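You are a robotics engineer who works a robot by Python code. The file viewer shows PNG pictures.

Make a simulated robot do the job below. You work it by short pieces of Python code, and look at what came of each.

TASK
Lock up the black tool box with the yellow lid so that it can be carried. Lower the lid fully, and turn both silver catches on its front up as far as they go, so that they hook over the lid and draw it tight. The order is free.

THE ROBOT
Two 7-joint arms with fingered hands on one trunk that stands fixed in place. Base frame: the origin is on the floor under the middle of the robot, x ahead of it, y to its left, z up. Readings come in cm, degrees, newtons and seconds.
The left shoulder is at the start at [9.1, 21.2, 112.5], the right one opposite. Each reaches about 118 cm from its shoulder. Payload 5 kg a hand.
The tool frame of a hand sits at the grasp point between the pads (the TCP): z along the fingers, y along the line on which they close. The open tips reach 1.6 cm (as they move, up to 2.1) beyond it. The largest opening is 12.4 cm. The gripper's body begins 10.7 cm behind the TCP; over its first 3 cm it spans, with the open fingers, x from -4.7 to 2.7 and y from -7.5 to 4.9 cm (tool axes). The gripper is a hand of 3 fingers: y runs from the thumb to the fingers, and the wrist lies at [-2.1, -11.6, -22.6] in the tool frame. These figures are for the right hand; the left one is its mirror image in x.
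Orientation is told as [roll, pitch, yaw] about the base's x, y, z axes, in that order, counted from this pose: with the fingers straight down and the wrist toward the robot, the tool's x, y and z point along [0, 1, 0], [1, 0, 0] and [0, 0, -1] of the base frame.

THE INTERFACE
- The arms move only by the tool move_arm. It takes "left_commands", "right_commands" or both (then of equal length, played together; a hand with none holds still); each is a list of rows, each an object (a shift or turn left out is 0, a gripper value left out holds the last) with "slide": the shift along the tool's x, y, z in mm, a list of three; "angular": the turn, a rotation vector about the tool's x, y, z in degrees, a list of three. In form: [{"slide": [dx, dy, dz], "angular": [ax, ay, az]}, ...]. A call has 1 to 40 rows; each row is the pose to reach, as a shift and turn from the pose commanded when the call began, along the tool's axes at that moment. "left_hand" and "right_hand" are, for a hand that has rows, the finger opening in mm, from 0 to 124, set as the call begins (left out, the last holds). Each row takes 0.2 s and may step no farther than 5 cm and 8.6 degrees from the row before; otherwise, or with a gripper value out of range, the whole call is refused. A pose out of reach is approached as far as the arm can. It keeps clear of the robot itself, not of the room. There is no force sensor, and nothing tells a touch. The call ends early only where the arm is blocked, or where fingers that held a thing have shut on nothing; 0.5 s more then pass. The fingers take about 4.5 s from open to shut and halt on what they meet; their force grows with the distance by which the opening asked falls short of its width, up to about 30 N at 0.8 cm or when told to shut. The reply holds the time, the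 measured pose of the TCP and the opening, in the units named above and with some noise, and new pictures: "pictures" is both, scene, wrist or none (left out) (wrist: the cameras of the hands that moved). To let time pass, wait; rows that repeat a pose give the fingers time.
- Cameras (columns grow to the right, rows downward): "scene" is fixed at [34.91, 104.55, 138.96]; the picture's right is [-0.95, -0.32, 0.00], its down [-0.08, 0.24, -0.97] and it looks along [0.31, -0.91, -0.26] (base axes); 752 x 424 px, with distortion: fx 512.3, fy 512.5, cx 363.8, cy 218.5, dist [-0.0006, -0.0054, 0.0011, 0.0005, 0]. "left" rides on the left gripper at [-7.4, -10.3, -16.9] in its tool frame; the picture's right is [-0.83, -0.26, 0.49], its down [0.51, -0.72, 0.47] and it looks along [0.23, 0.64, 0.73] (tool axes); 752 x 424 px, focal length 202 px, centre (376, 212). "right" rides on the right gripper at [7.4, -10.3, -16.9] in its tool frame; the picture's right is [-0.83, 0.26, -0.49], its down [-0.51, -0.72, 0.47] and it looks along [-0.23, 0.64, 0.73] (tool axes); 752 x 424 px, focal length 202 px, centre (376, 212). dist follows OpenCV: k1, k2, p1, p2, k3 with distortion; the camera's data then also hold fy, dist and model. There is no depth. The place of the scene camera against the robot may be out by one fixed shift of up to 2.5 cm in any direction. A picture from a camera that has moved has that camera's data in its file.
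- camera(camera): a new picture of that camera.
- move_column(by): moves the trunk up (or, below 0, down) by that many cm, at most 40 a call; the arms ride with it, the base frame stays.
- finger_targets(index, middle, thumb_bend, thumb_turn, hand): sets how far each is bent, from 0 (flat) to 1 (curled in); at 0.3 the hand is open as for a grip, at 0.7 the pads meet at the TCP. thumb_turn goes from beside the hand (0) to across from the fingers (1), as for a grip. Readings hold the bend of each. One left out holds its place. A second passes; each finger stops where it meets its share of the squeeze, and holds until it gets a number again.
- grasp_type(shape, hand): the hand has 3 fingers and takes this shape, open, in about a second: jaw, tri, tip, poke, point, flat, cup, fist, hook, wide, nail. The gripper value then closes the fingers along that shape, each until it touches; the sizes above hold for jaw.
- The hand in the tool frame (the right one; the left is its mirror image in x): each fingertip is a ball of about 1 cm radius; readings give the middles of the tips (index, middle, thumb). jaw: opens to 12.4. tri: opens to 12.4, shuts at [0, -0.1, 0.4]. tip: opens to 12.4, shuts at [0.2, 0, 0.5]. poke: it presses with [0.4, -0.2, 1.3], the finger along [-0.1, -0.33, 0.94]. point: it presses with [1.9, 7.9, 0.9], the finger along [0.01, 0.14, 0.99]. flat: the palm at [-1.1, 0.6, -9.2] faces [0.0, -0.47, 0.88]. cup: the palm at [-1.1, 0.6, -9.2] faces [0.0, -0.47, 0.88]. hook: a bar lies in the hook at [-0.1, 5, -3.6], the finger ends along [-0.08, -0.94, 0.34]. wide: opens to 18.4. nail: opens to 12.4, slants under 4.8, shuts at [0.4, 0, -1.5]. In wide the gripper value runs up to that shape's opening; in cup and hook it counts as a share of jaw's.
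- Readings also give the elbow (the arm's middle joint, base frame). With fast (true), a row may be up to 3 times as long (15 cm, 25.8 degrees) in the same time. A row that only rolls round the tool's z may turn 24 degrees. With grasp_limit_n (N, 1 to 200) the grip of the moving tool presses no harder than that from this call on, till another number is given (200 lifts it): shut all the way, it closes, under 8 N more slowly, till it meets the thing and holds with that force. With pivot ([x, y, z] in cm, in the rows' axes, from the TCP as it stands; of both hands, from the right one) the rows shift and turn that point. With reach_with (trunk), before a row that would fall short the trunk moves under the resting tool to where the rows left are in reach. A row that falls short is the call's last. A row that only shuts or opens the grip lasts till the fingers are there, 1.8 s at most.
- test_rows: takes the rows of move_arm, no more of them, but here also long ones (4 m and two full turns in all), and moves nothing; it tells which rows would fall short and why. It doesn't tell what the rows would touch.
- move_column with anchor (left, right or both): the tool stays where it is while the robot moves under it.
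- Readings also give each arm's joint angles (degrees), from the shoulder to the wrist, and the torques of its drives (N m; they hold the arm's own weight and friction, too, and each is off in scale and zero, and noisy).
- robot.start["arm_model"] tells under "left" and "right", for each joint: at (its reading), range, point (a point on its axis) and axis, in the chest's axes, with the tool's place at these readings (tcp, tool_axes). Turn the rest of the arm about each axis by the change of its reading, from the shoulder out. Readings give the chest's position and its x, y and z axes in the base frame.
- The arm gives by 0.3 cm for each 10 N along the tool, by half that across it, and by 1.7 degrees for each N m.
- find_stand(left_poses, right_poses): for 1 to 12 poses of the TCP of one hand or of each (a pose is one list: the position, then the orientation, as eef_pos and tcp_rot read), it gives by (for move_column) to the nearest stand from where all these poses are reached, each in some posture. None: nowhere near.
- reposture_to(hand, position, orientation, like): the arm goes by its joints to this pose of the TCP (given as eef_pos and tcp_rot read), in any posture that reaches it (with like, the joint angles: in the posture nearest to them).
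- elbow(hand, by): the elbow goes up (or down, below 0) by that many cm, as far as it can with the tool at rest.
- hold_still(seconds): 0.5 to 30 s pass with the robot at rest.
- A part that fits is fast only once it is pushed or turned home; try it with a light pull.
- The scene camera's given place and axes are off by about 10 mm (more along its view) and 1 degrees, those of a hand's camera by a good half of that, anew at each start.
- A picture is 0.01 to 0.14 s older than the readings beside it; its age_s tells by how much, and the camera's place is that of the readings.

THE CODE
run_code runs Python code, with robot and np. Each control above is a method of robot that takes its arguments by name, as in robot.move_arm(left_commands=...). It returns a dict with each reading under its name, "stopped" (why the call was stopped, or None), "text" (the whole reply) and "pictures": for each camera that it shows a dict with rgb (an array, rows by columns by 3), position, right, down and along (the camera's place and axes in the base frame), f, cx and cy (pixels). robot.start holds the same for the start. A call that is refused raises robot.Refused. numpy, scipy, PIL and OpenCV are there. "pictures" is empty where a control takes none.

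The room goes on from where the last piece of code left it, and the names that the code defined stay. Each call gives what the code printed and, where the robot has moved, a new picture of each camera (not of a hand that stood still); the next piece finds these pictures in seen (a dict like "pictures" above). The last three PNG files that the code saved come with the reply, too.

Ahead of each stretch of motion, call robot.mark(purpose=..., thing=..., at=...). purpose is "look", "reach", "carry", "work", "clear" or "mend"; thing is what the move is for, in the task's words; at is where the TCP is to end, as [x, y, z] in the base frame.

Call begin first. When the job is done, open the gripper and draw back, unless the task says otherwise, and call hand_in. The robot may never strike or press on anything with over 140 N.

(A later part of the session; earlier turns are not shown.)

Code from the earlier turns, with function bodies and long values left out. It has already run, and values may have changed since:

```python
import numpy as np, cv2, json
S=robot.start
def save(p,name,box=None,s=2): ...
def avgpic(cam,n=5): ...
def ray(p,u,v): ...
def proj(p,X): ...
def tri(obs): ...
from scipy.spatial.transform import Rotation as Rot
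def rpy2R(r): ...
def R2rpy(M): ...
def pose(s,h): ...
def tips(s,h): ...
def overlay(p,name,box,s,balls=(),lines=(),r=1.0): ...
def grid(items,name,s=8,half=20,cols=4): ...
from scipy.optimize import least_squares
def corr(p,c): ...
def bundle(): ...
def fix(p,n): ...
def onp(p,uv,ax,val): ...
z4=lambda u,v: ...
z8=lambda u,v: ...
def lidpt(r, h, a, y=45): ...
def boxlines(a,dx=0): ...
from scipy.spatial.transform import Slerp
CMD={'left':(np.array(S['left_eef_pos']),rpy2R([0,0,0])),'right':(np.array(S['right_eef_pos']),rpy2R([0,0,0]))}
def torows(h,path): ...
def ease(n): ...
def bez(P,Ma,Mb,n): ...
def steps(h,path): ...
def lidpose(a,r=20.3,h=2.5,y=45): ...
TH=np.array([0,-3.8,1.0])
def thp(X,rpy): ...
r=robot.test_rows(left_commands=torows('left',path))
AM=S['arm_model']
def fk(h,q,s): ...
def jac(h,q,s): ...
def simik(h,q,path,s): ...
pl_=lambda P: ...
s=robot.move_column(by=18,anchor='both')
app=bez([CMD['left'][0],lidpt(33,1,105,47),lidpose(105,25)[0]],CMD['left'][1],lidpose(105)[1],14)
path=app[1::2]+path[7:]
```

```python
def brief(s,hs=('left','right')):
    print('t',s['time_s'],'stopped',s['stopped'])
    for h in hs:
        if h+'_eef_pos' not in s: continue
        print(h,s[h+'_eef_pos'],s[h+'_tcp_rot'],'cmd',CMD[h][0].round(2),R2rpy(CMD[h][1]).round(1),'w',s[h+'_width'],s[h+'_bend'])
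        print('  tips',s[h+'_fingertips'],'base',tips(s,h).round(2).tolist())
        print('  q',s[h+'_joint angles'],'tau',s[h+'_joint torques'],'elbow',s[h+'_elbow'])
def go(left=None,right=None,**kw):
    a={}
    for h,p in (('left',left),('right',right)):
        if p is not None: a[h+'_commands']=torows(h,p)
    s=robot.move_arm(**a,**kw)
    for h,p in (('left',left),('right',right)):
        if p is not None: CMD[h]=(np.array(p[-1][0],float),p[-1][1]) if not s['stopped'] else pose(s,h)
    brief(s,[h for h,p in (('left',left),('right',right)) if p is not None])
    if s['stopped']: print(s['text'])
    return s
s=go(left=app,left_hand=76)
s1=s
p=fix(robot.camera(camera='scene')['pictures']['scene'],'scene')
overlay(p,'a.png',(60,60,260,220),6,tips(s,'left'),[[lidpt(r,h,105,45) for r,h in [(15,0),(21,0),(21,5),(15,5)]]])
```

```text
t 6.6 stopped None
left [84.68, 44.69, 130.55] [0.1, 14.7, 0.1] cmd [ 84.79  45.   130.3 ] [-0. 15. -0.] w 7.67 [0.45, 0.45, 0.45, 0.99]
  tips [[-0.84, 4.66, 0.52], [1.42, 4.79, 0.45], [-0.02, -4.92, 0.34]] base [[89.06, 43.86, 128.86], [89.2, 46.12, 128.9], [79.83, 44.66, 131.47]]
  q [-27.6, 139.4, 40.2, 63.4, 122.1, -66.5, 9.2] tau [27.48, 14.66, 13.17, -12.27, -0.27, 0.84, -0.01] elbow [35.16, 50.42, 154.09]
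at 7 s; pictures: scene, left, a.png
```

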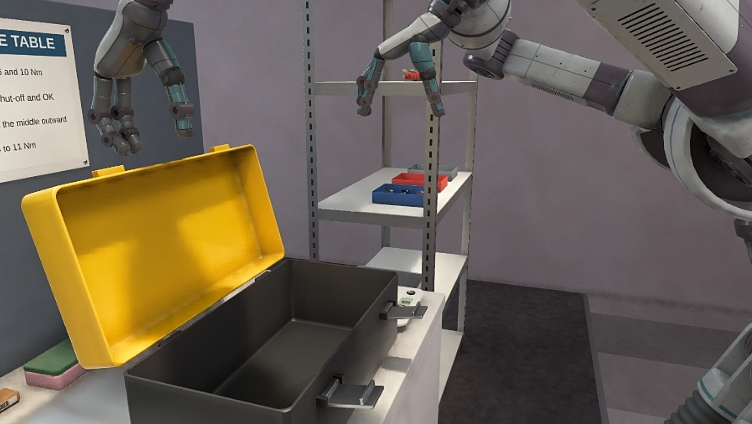

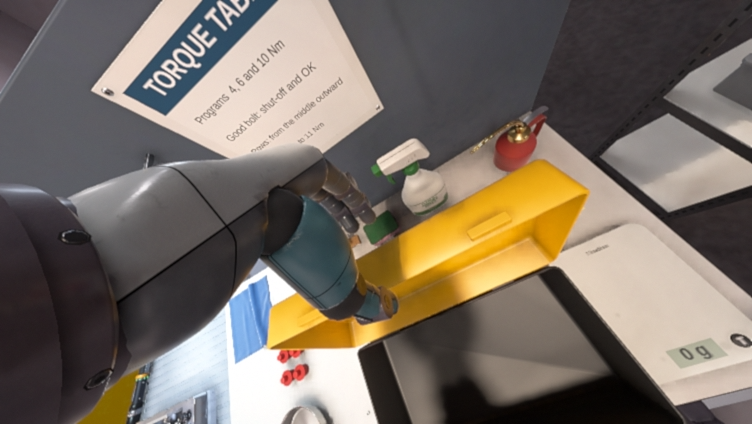

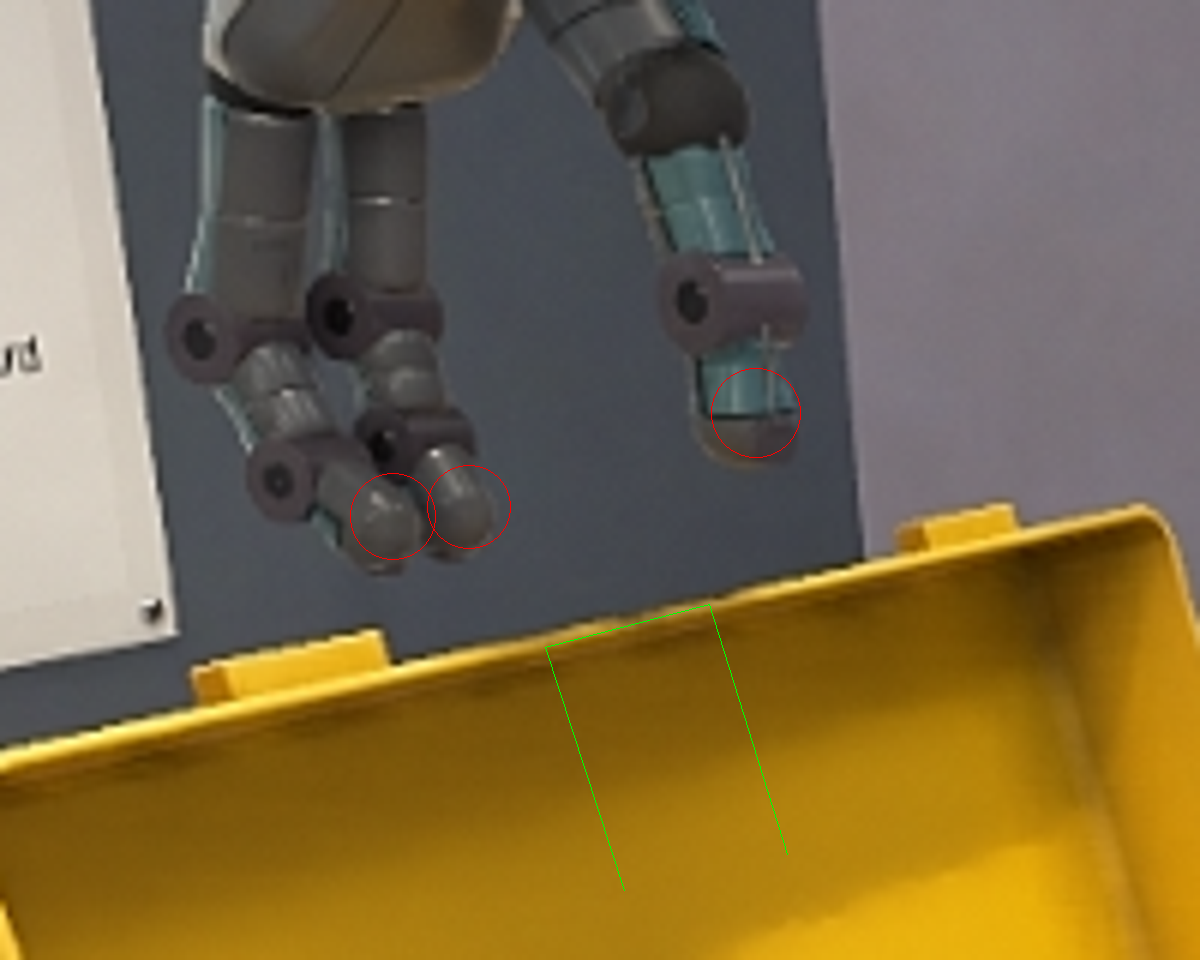

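```python
L1=avgpic('left',3)
overlay(fix(L1,'left'),'a.png',(250,130,700,424),3,tips(s,'left'),[[lidpt(r,h,105,y) for r,h in [(1,0),(21,0),(21,5),(1,5)]] for y in (25.1,45,64.9)]+[[lidpt(21,h,105,y) for y in (25.1,64.9)] for h in (0,5)]+boxlines(105)[:1])
brief(robot.camera(camera='left'))
```

```text
Traceback (most recent call last):
  File "code12", line 4, in <module>
    brief(robot.camera(camera='left'))
    ~~~~~^^^^^^^^^^^^^^^^^^^^^^^^^^^^^
  File "code11", line 3, in brief
    print('t',s['time_s'],'stopped',s['stopped'])
              ~^^^^^^^^^^
KeyError: 'time_s'
at 7 s; pictures: a.png
```

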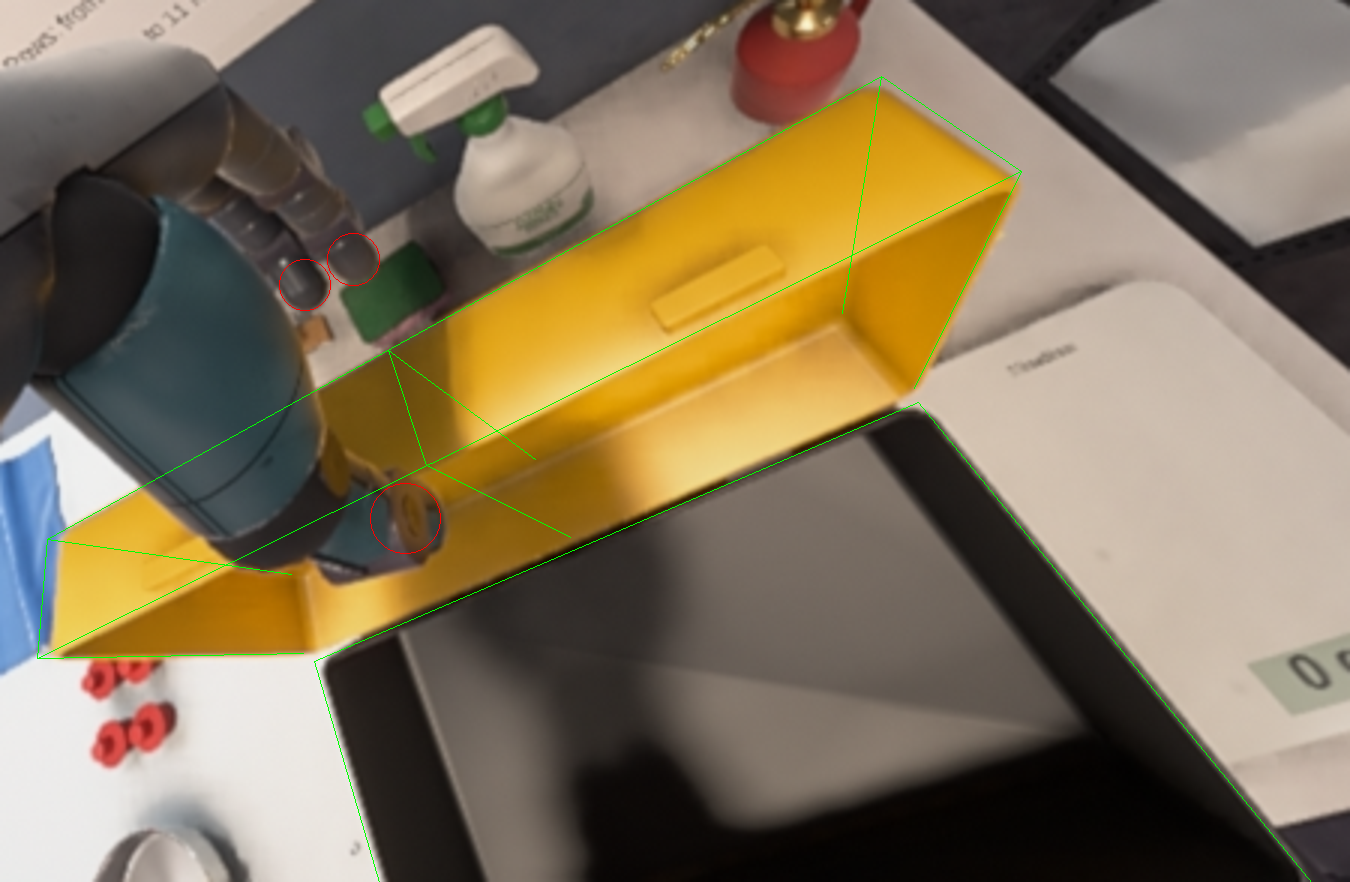

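```python
CMD['left']=(np.array([84.74,44.75,130.52]),rpy2R([0.1,14.8,0.05]))
robot.mark(purpose='reach',thing='yellow lid',at=lidpose(105,19.7)[0].round(1).tolist())
s=go(left=bez([CMD['left'][0],lidpose(105,19.7)[0]],CMD['left'][1],lidpose(105)[1],4),left_hand=68)
p=fix(robot.camera(camera='scene')['pictures']['scene'],'scene')
overlay(p,'a.png',(60,60,260,220),6,tips(s,'left'),[[lidpt(r,h,105,45) for r,h in [(15,0),(21,0),(21,5),(15,5)]]])
```

```text
t 7.8 stopped None
left [83.41, 45.26, 125.21] [0.0, 15.1, -0.2] cmd [ 83.41  45.   125.18] [-0. 15. -0.] w 6.79 [0.48, 0.48, 0.48, 1.0]
  tips [[-0.81, 4.3, 0.5], [1.53, 4.37, 0.55], [-0.02, -4.36, 0.44]] base [[87.43, 44.44, 123.61], [87.49, 46.78, 123.54], [79.09, 45.26, 125.92]]
  q [-28.4, 136.7, 38.7, 68.9, 119.9, -62.3, 11.5] tau [26.64, 16.61, 14.17, -12.95, -0.27, 0.74, -0.3] elbow [34.26, 52.2, 152.72]
at 8 s; pictures: scene, left, a.png
```

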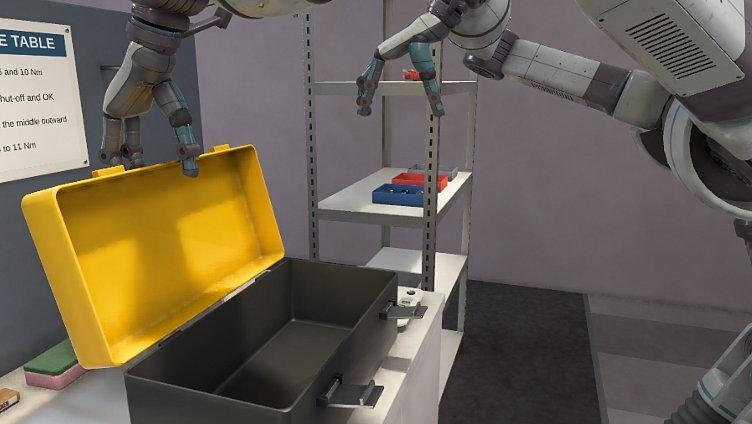

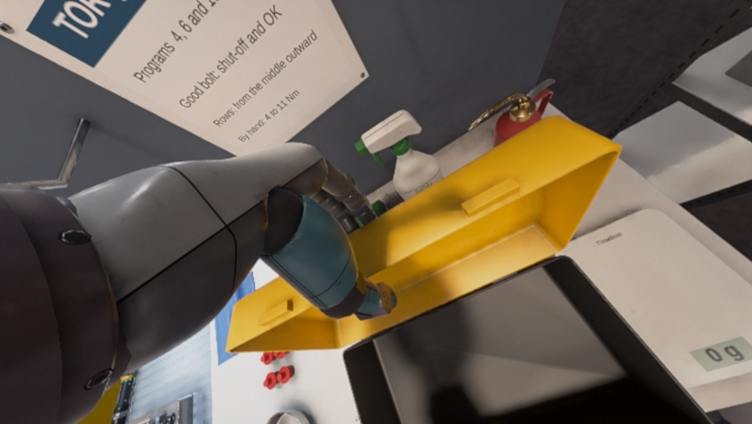

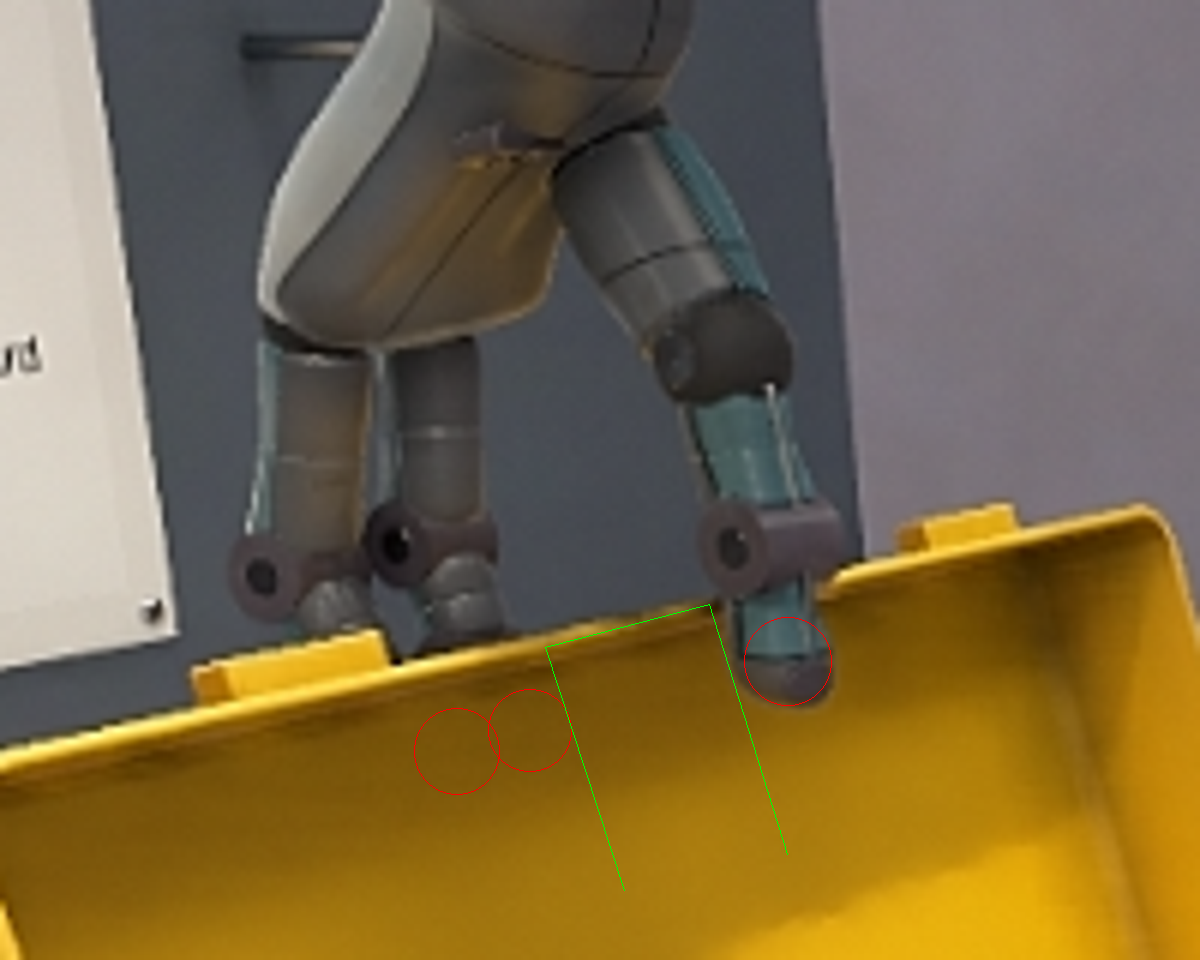

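```python
arc=[lidpose(105-(105-10)*t,19.6) for t in ease(22)]
print(steps('left',arc),robot.test_rows(left_commands=torows('left',arc))['text'])
t_=robot.test_rows(left_commands=torows('left',arc))['text']
if 'every row' in t_:
    robot.mark(purpose='work',thing='yellow lid',at=arc[-1][0].round(1).tolist())
    s=go(left=arc,left_hand=54)
    p=fix(robot.camera(camera='scene')['pictures']['scene'],'scene')
    overlay(p,'a.png',(250,220,520,424),5,tips(s,'left'),[[lidpt(r,h,10,45) for r,h in [(15,0),(21,0),(21,5),(15,5)]]]+boxlines(0)[:1])
```

```text
(np.float64(1.9683106172039626), np.float64(5.709992486851998)) every row is in reach
left fingertips at the last pose, as now bent (base frame): [[58.3, 44.3, 116.7], [58.4, 46.6, 116.8], [56.7, 45.1, 108.2]]
t 12.6 stopped None
left [57.02, 45.0, 112.49] [-1.0, -80.4, 1.2] cmd [ 57.03  45.   112.67] [  0. -80.   0.] w 5.25 [0.52, 0.53, 0.52, 1.0]
  tips [[-0.79, 3.73, 0.52], [1.55, 3.56, 0.57], [0.06, -3.76, 0.28]] base [[58.16, 44.22, 116.08], [58.17, 46.56, 115.9], [56.67, 45.05, 108.74]]
  q [-3.2, 25.1, 26.7, 129.2, 6.8, 5.2, 29.3] tau [2.26, 19.04, 9.24, 18.27, 0.19, 1.51, 0.09] elbow [-8.92, 43.05, 90.46]
at 13 s; pictures: scene, left, a.png
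```

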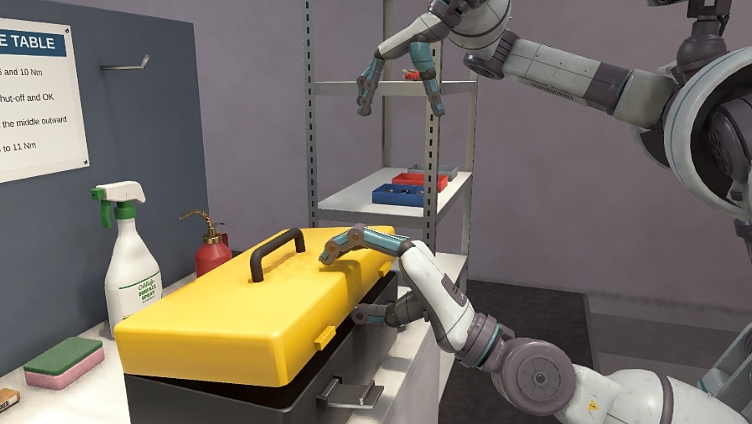

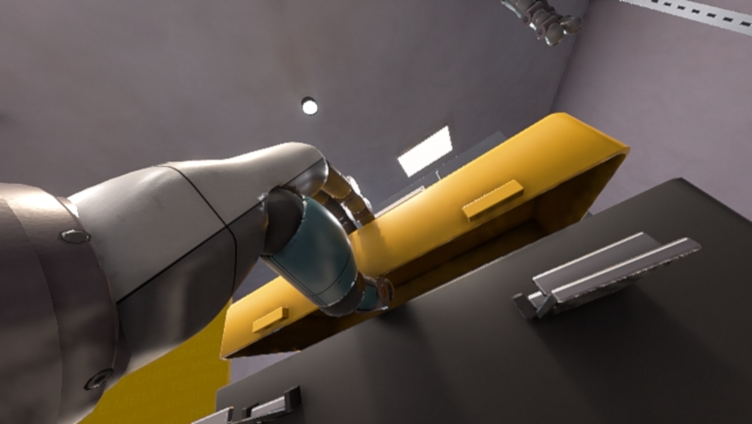

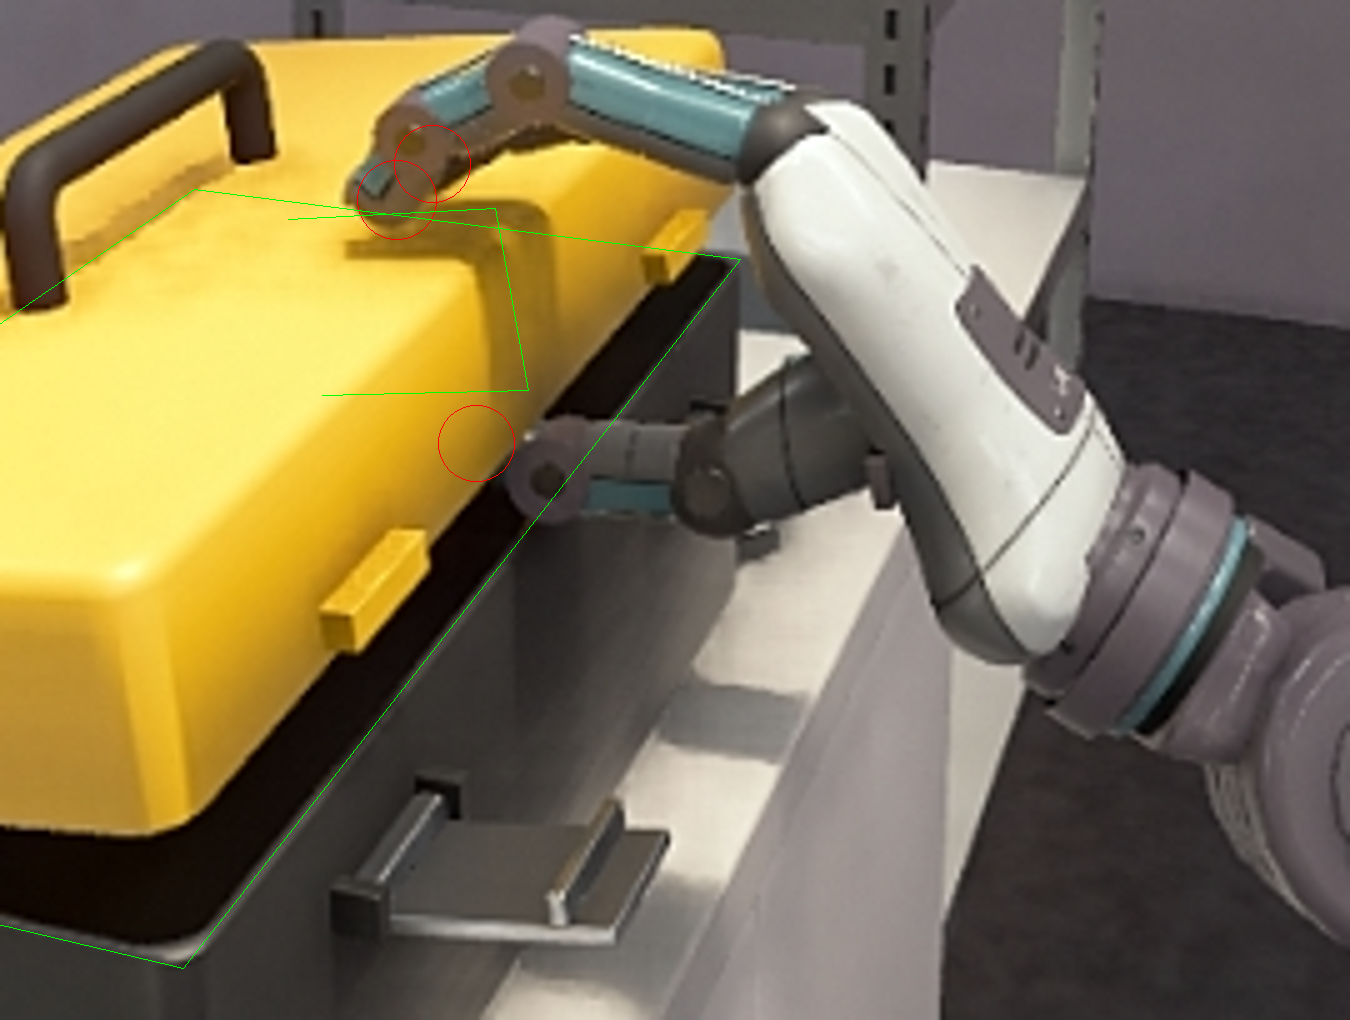

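```python
s2=s
L2=avgpic('left',3);R2=avgpic('right',3);sc2=avgpic('scene',3)
CX,CZ=54.25,104.05
def cpt(r,h,a,y,cx=None):  # r along the plate, h outward (under side), a above level
    a=np.radians(a);return np.array([(cx or CX)-r*np.cos(a)-h*np.sin(a),y,CZ+r*np.sin(a)-h*np.cos(a)])
def clines(a,yc,cx=None):
    return [[cpt(r,h,a,yc+dy,cx) for r,dy in [(0,-1.95),(5.8,-1.95),(5.8,1.95),(0,1.95),(0,-1.95)]] for h in (0.38,.72)]
ln=clines(10,33.85)+clines(10,56.1)+boxlines(0)[:1]
overlay(fix(L2,'left'),'a.png',(480,160,720,340),6,lines=ln)
overlay(fix(sc2,'scene'),'b.png',(300,330,420,424),10,lines=ln)
save(R2,'c.png',(0,60,360,340),4)
p=fix(sc2,'scene')
print(onp(p,(257.5,281),0,66),onp(p,(300.6,252),0,66))
```

```text
[ 66.    51.1  113.72] [ 66.    39.02 113.59]
at 13 s; pictures: a.png, b.png, c.png
```

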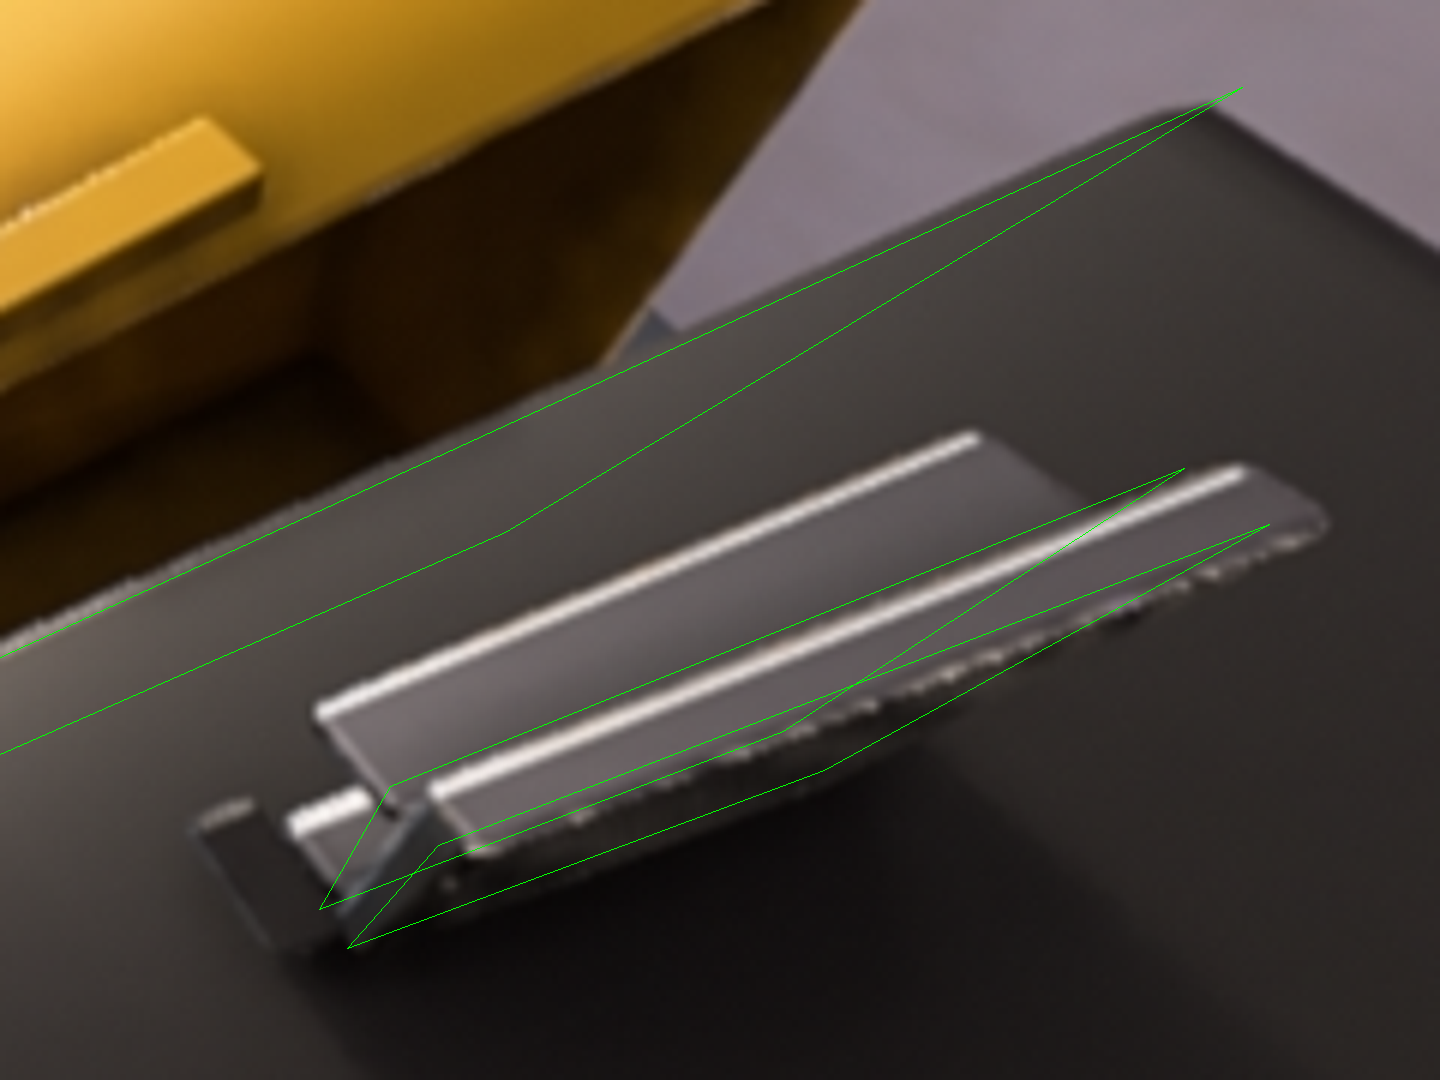

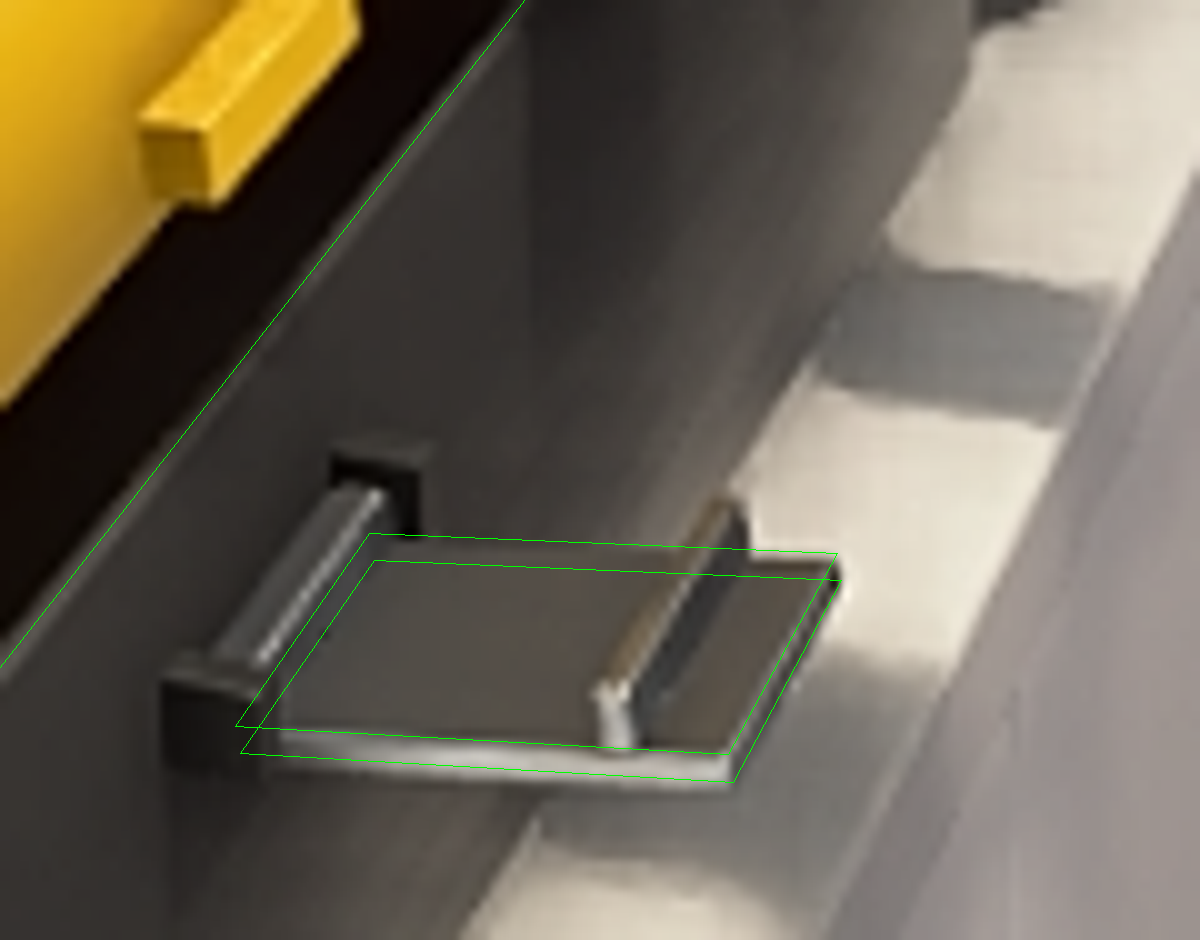

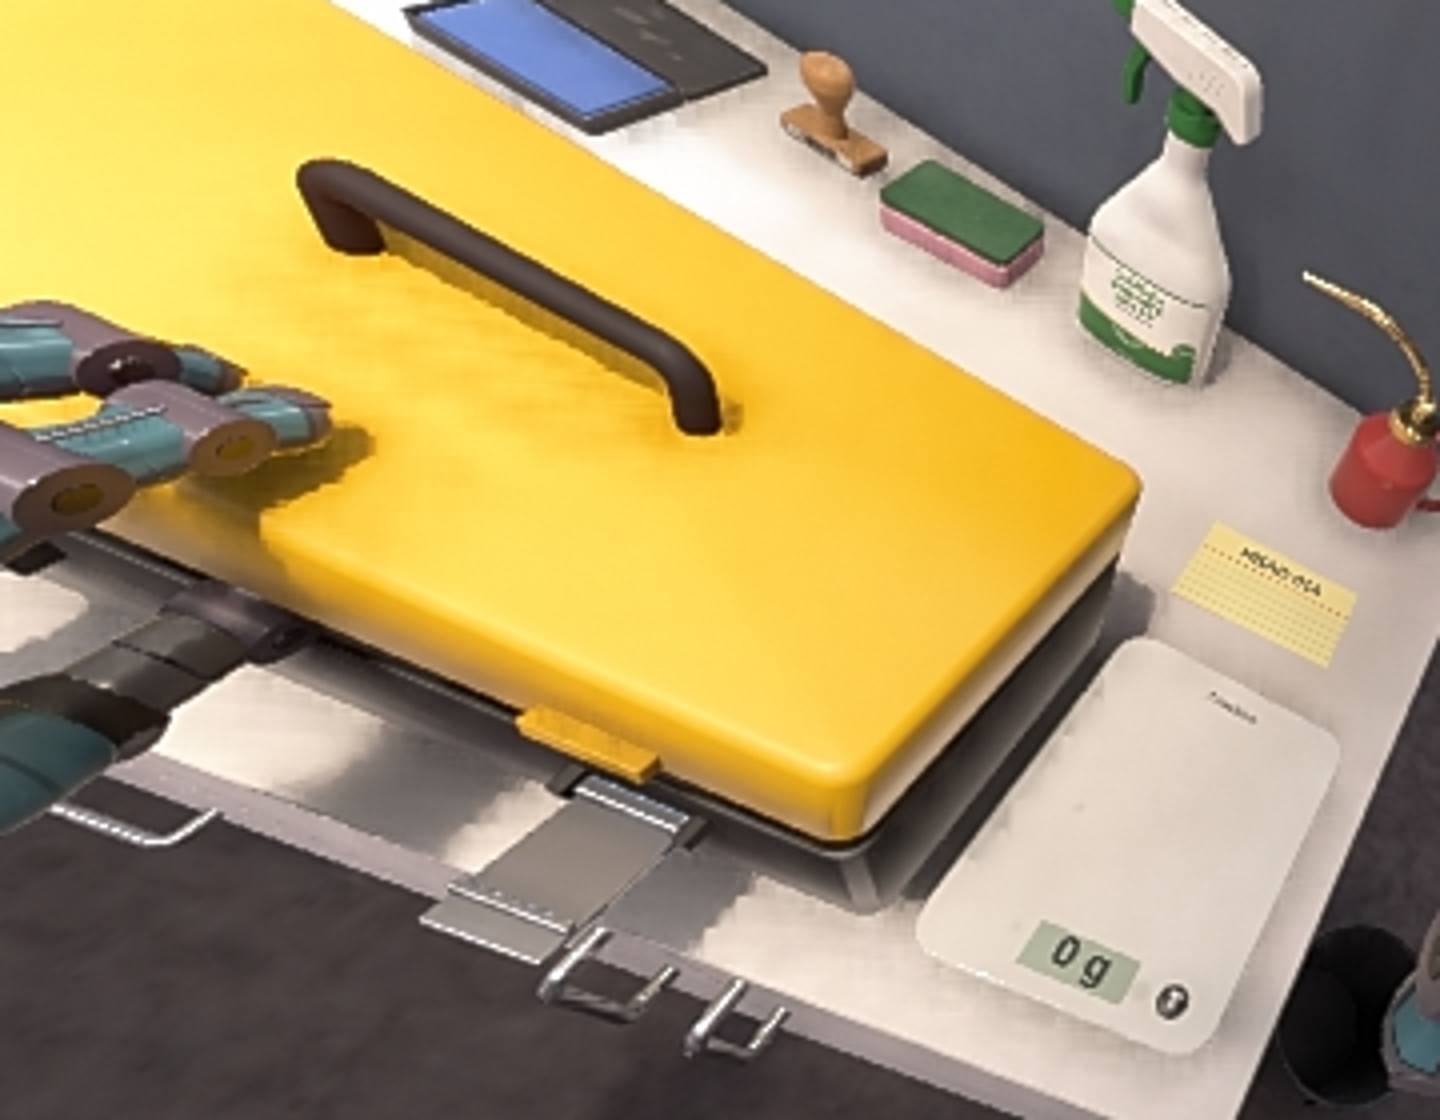

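```python
TH=np.array([0.03,-3.72,0.32])
rel=[thp((x,45,z),[0,-80,0]) for x,z in [(56.3,108.8),(55.7,108.55),(55.1,108.3),(54.6,108.05),(54.2,107.8),(53.8,107.45),(53.3,107.0),(52.6,106.5)]]
print(steps('left',rel))
robot.mark(purpose='work',thing='yellow lid',at=rel[-1][0].round(1).tolist())
s=go(left=rel)
p=fix(avgpic('scene',3),'scene')
overlay(p,'a.png',(100,220,450,424),4,tips(s,'left'),[[lidpt(r,h,0,y) for r,h in [(.5,0),(20.9,0),(20.9,5),(.5,5)]] for y in (25.1,45,64.9)])
for yaw in (0,20,35):
    pp=bez([CMD['right'][0],(63,30,131),(65.3,44.5,128),(65.3,44.5,112.4)],CMD['right'][1],rpy2R([0,-1,yaw]),14)
    print(robot.test_rows(right_commands=torows('right',pp))['text'])
    simik('right',s['right_joint angles'],pp[1::4],s)
```

```text
(np.float64(0.8602325267042592), np.float64(0.0))
t 14.7 stopped None
left [52.96, 45.17, 110.28] [-0.9, -80.2, 0.9] cmd [ 52.93  44.97 110.22] [  0. -80.   0.] w 5.38 [0.53, 0.53, 0.53, 1.0]
  tips [[-0.79, 3.63, 0.37], [1.52, 3.62, 0.44], [-0.05, -3.76, 0.28]] base [[53.94, 44.39, 113.8], [54.01, 46.7, 113.77], [52.6, 45.11, 106.53]]
  q [-9.7, 22.8, 29.0, 130.5, 7.1, 10.1, 29.4] tau [-0.91, 17.17, 8.79, 16.21, 0.06, 1.2, 0.11] elbow [-13.81, 41.17, 91.49]
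every row is in reach
right fingertips at the last pose, as now bent (base frame): [[72.5, 45.4, 112.2], [72.6, 42.9, 112.1], [58.2, 44.5, 112.2]]
[ 60.4  13.8 132. ] [-0.  0.  0.] [ 130.   17.  -81.  108. -105.   99.  -92.] err 0.0 elb [ 49. -32. 147.] wr [ 49.  12. 155.]
[ 63.1  30.7 129.2] [-0. -0.  0.] [ 131.   -2.  -86.   88. -107.   94.  -91.] err 0.0 elb [ 49. -16. 148.] wr [ 51.  29. 152.]
[ 65.   42.3 121.3] [-0. -1.  0.] [ 126.  -17.  -92.   71. -111.   88.  -91.] err 0.0 elb [ 48.  -4. 143.] wr [ 53.  40. 144.]
[ 65.3  44.5 112.4] [-0. -1.  0.] [ 121.  -20.  -97.   69. -115.   84.  -88.] err 0.0 elb [ 48.  -1. 138.] wr [ 53.  42. 135.]
every row is in reach
right fingertips at the last pose, as now bent (base frame): [[71.7, 47.7, 112.2], [72.7, 45.4, 112.1], [58.6, 42.0, 112.1]]
[ 60.4  13.8 132. ] [-0.  0.  2.] [ 129.   18.  -80.  109. -105.   98.  -93.] err 0.0 elb [ 49. -32. 147.] wr [ 49.  11. 155.]
[ 63.1  30.7 129.2] [-0. -0.  8.] [ 129.   -1.  -85.   90. -108.   90.  -98.] err 0.0 elb [ 50. -17. 147.] wr [ 52.  27. 152.]
[ 65.   42.3 121.3] [ 0. -1. 15.] [ 124.  -13.  -90.   75. -112.   80. -104.] err 0.0 elb [ 49.  -7. 142.] wr [ 54.  37. 144.]
[ 65.3  44.5 112.4] [ 0. -1. 20.] [ 118.  -15.  -94.   74. -117.   74. -105.] err 0.0 elb [ 50.  -6. 137.] wr [ 55.  38. 135.]
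every row is in reach
right fingertips at the last pose, as now bent (base frame): [[70.7, 49.3, 112.2], [72.2, 47.3, 112.1], [59.5, 40.3, 112.1]]
[ 60.4  13.8 132. ] [-0.  0.  3.] [ 129.   18.  -80.  109. -105.   97.  -94.] err 0.0 elb [ 49. -32. 147.] wr [ 49.  11. 155.]
[ 63.1  30.7 129.2] [ 0. -0. 14.] [ 128.    1.  -84.   91. -108.   87. -103.] err 0.0 elb [ 50. -18. 146.] wr [ 52.  26. 152.]
[ 65.   42.3 121.3] [ 0. -1. 27.] [ 122.  -10.  -88.   77. -112.   75. -115.] err 0.0 elb [ 50.  -9. 141.] wr [ 55.  35. 144.]
[ 65.3  44.5 112.4] [ 0. -1. 35.] [ 116.  -12.  -92.   76. -115.   66. -121.] err 0.0 elb [ 51.  -8. 136.] wr [ 57.  36. 135.]
at 15 s; pictures: scene, left, a.png
```

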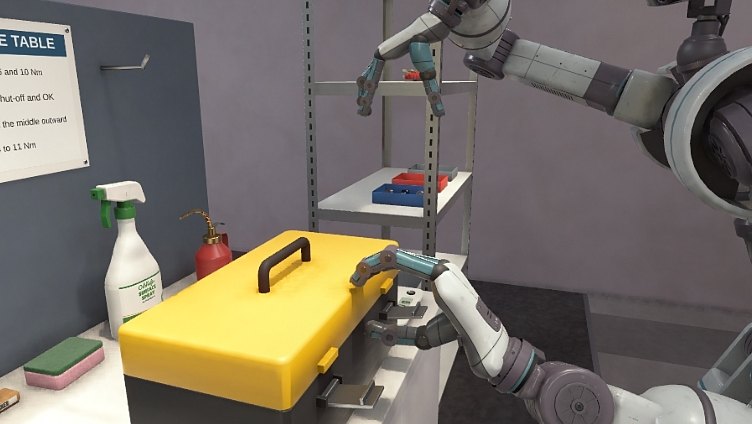

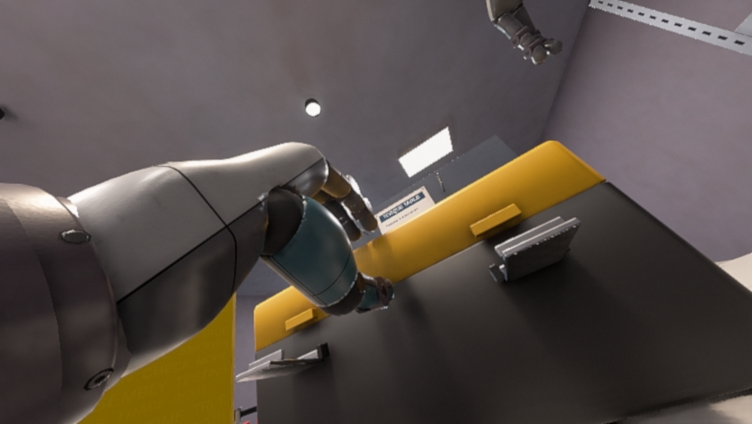

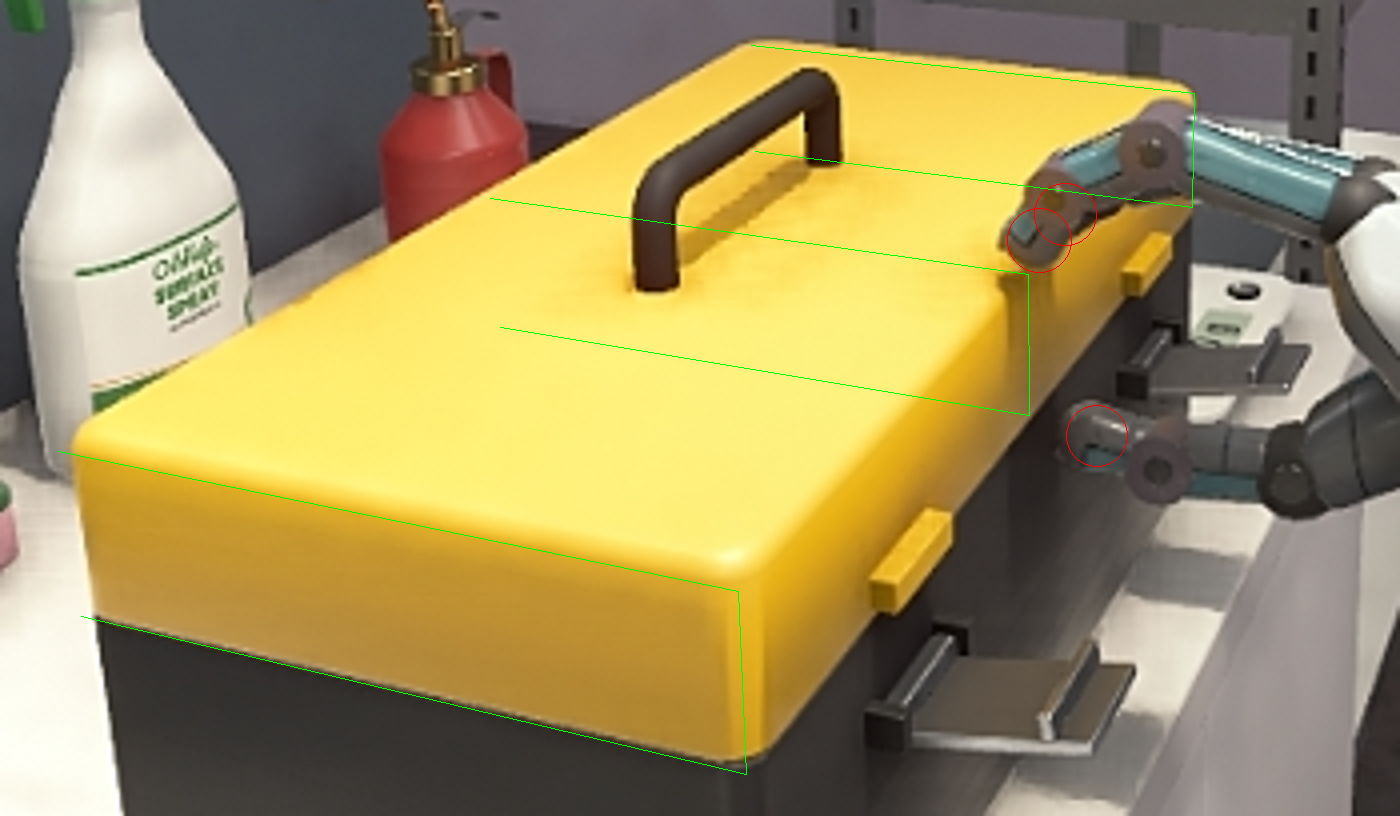

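```python
MLc=rpy2R([0,-80,0])
lp=bez([CMD['left'][0]]+[thp(X,[0,-80,0])[0] for X in [(49.3,45.5,103),(49.5,48,101.2),(49.55,56.1,102.1)]],CMD['left'][1],MLc,14)
CMD['right']=(np.array([59.54,8.40,132.45]),rpy2R([0,0,0]))
rp=bez([CMD['right'][0],(63,30,132),(65.5,44.5,129),(65.5,44.5,114.3)],CMD['right'][1],rpy2R([0,-1,25]),14)
print(steps('left',lp),steps('right',rp)); print(np.round([p+M@TH for p,M in lp],1))
t_=robot.test_rows(left_commands=torows('left',lp),right_commands=torows('right',rp))['text'];print(t_)
```

```text
(np.float64(1.4115211994949688), np.float64(1.248044345769926e-14)) (np.float64(4.52251927772991), np.float64(2.3560800820081074))
[[ 52.3  45.1 106.1]
 [ 51.8  45.2 105.6]
 [ 51.3  45.4 105. ]
 [ 50.8  45.7 104.4]
 [ 50.4  46.2 103.7]
 [ 50.1  46.8 103.1]
 [ 49.8  47.7 102.6]
 [ 49.7  48.8 102.3]
 [ 49.6  50.  102. ]
 [ 49.5  51.4 101.9]
 [ 49.5  52.8 101.9]
 [ 49.5  54.1 101.9]
 [ 49.5  55.3 102. ]
 [ 49.6  56.1 102.1]]
every row is in reach
left fingertips at the last pose, as now bent (base frame): [[51.0, 55.4, 109.2], [51.0, 57.7, 109.2], [49.6, 56.2, 101.9]]
right fingertips at the last pose, as now bent (base frame): [[71.5, 48.3, 114.0], [72.7, 46.1, 113.9], [59.0, 41.4, 114.0]]
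at 15 s; pictures: scene
```

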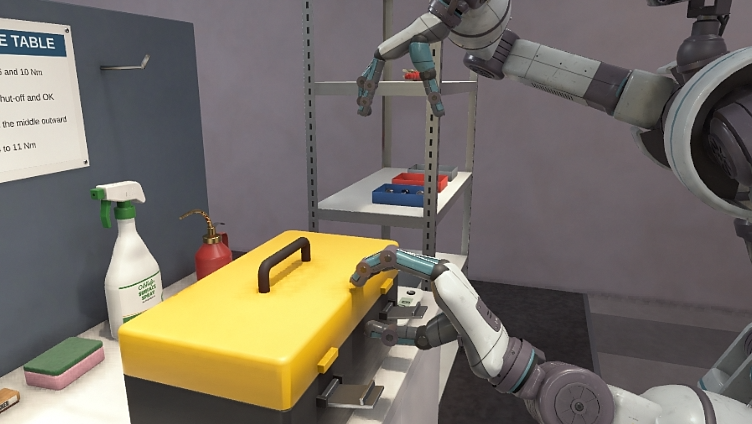

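```python
robot.mark(purpose='reach',thing='left silver catch (other hand to the yellow lid)',at=lp[-1][0].round(1).tolist())
s=go(left=lp,right=rp); s3=s
p=fix(avgpic('scene',3),'scene')
overlay(p,'a.png',(180,200,450,424),5,np.vstack([tips(s,'left'),tips(s,'right')]),[[lidpt(r,h,0,y) for r,h in [(20.9,0),(20.9,5),(.5,5)]] for y in (41.4,48.3)])
Rp=fix(avgpic('right',3),'right')
overlay(Rp,'b.png',(0,0,752,424),2,tips(s,'right'),[[lidpt(r,5,0,y) for r,y in [(.5,25.1),(20.9,25.1),(20.9,64.9),(.5,64.9),(.5,25.1)]]]+clines(10,33.85)+clines(10,56.1))
```

```text
t 17.9 stopped None
left [49.91, 56.27, 105.7] [-1.0, -80.2, 1.0] cmd [ 49.88  56.07 105.82] [  0. -80.  -0.] w 5.39 [0.53, 0.53, 0.53, 1.0]
  tips [[-0.79, 3.63, 0.37], [1.52, 3.62, 0.44], [-0.05, -3.76, 0.28]] base [[50.89, 55.49, 109.22], [50.96, 57.8, 109.19], [49.55, 56.21, 101.95]]
  q [-15.8, 28.1, 35.9, 117.8, 10.4, 24.4, 34.9] tau [-1.71, 20.04, 10.39, 15.6, 0.31, 1.24, -0.01] elbow [-16.51, 45.7, 95.66]
right [65.81, 44.34, 114.15] [0.0, -0.9, 24.7] cmd [ 65.5  44.5 114.3] [-0. -1. 25.] w 12.38 [0.3, 0.3, 0.3, 0.97]
  tips [[0.94, 7.12, 0.39], [-1.68, 7.2, 0.53], [-0.03, -7.23, 0.2]] base [[71.89, 48.17, 113.87], [73.06, 45.83, 113.73], [59.26, 41.29, 113.84]]
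  q [118.3, -13.5, -92.2, 74.2, -116.0, 72.3, -111.0] tau [36.65, 2.8, 25.76, -10.31, -1.15, -1.85, 0.15] elbow [50.61, -6.44, 137.57]
at 18 s; pictures: scene, right, left, a.png, b.png
```

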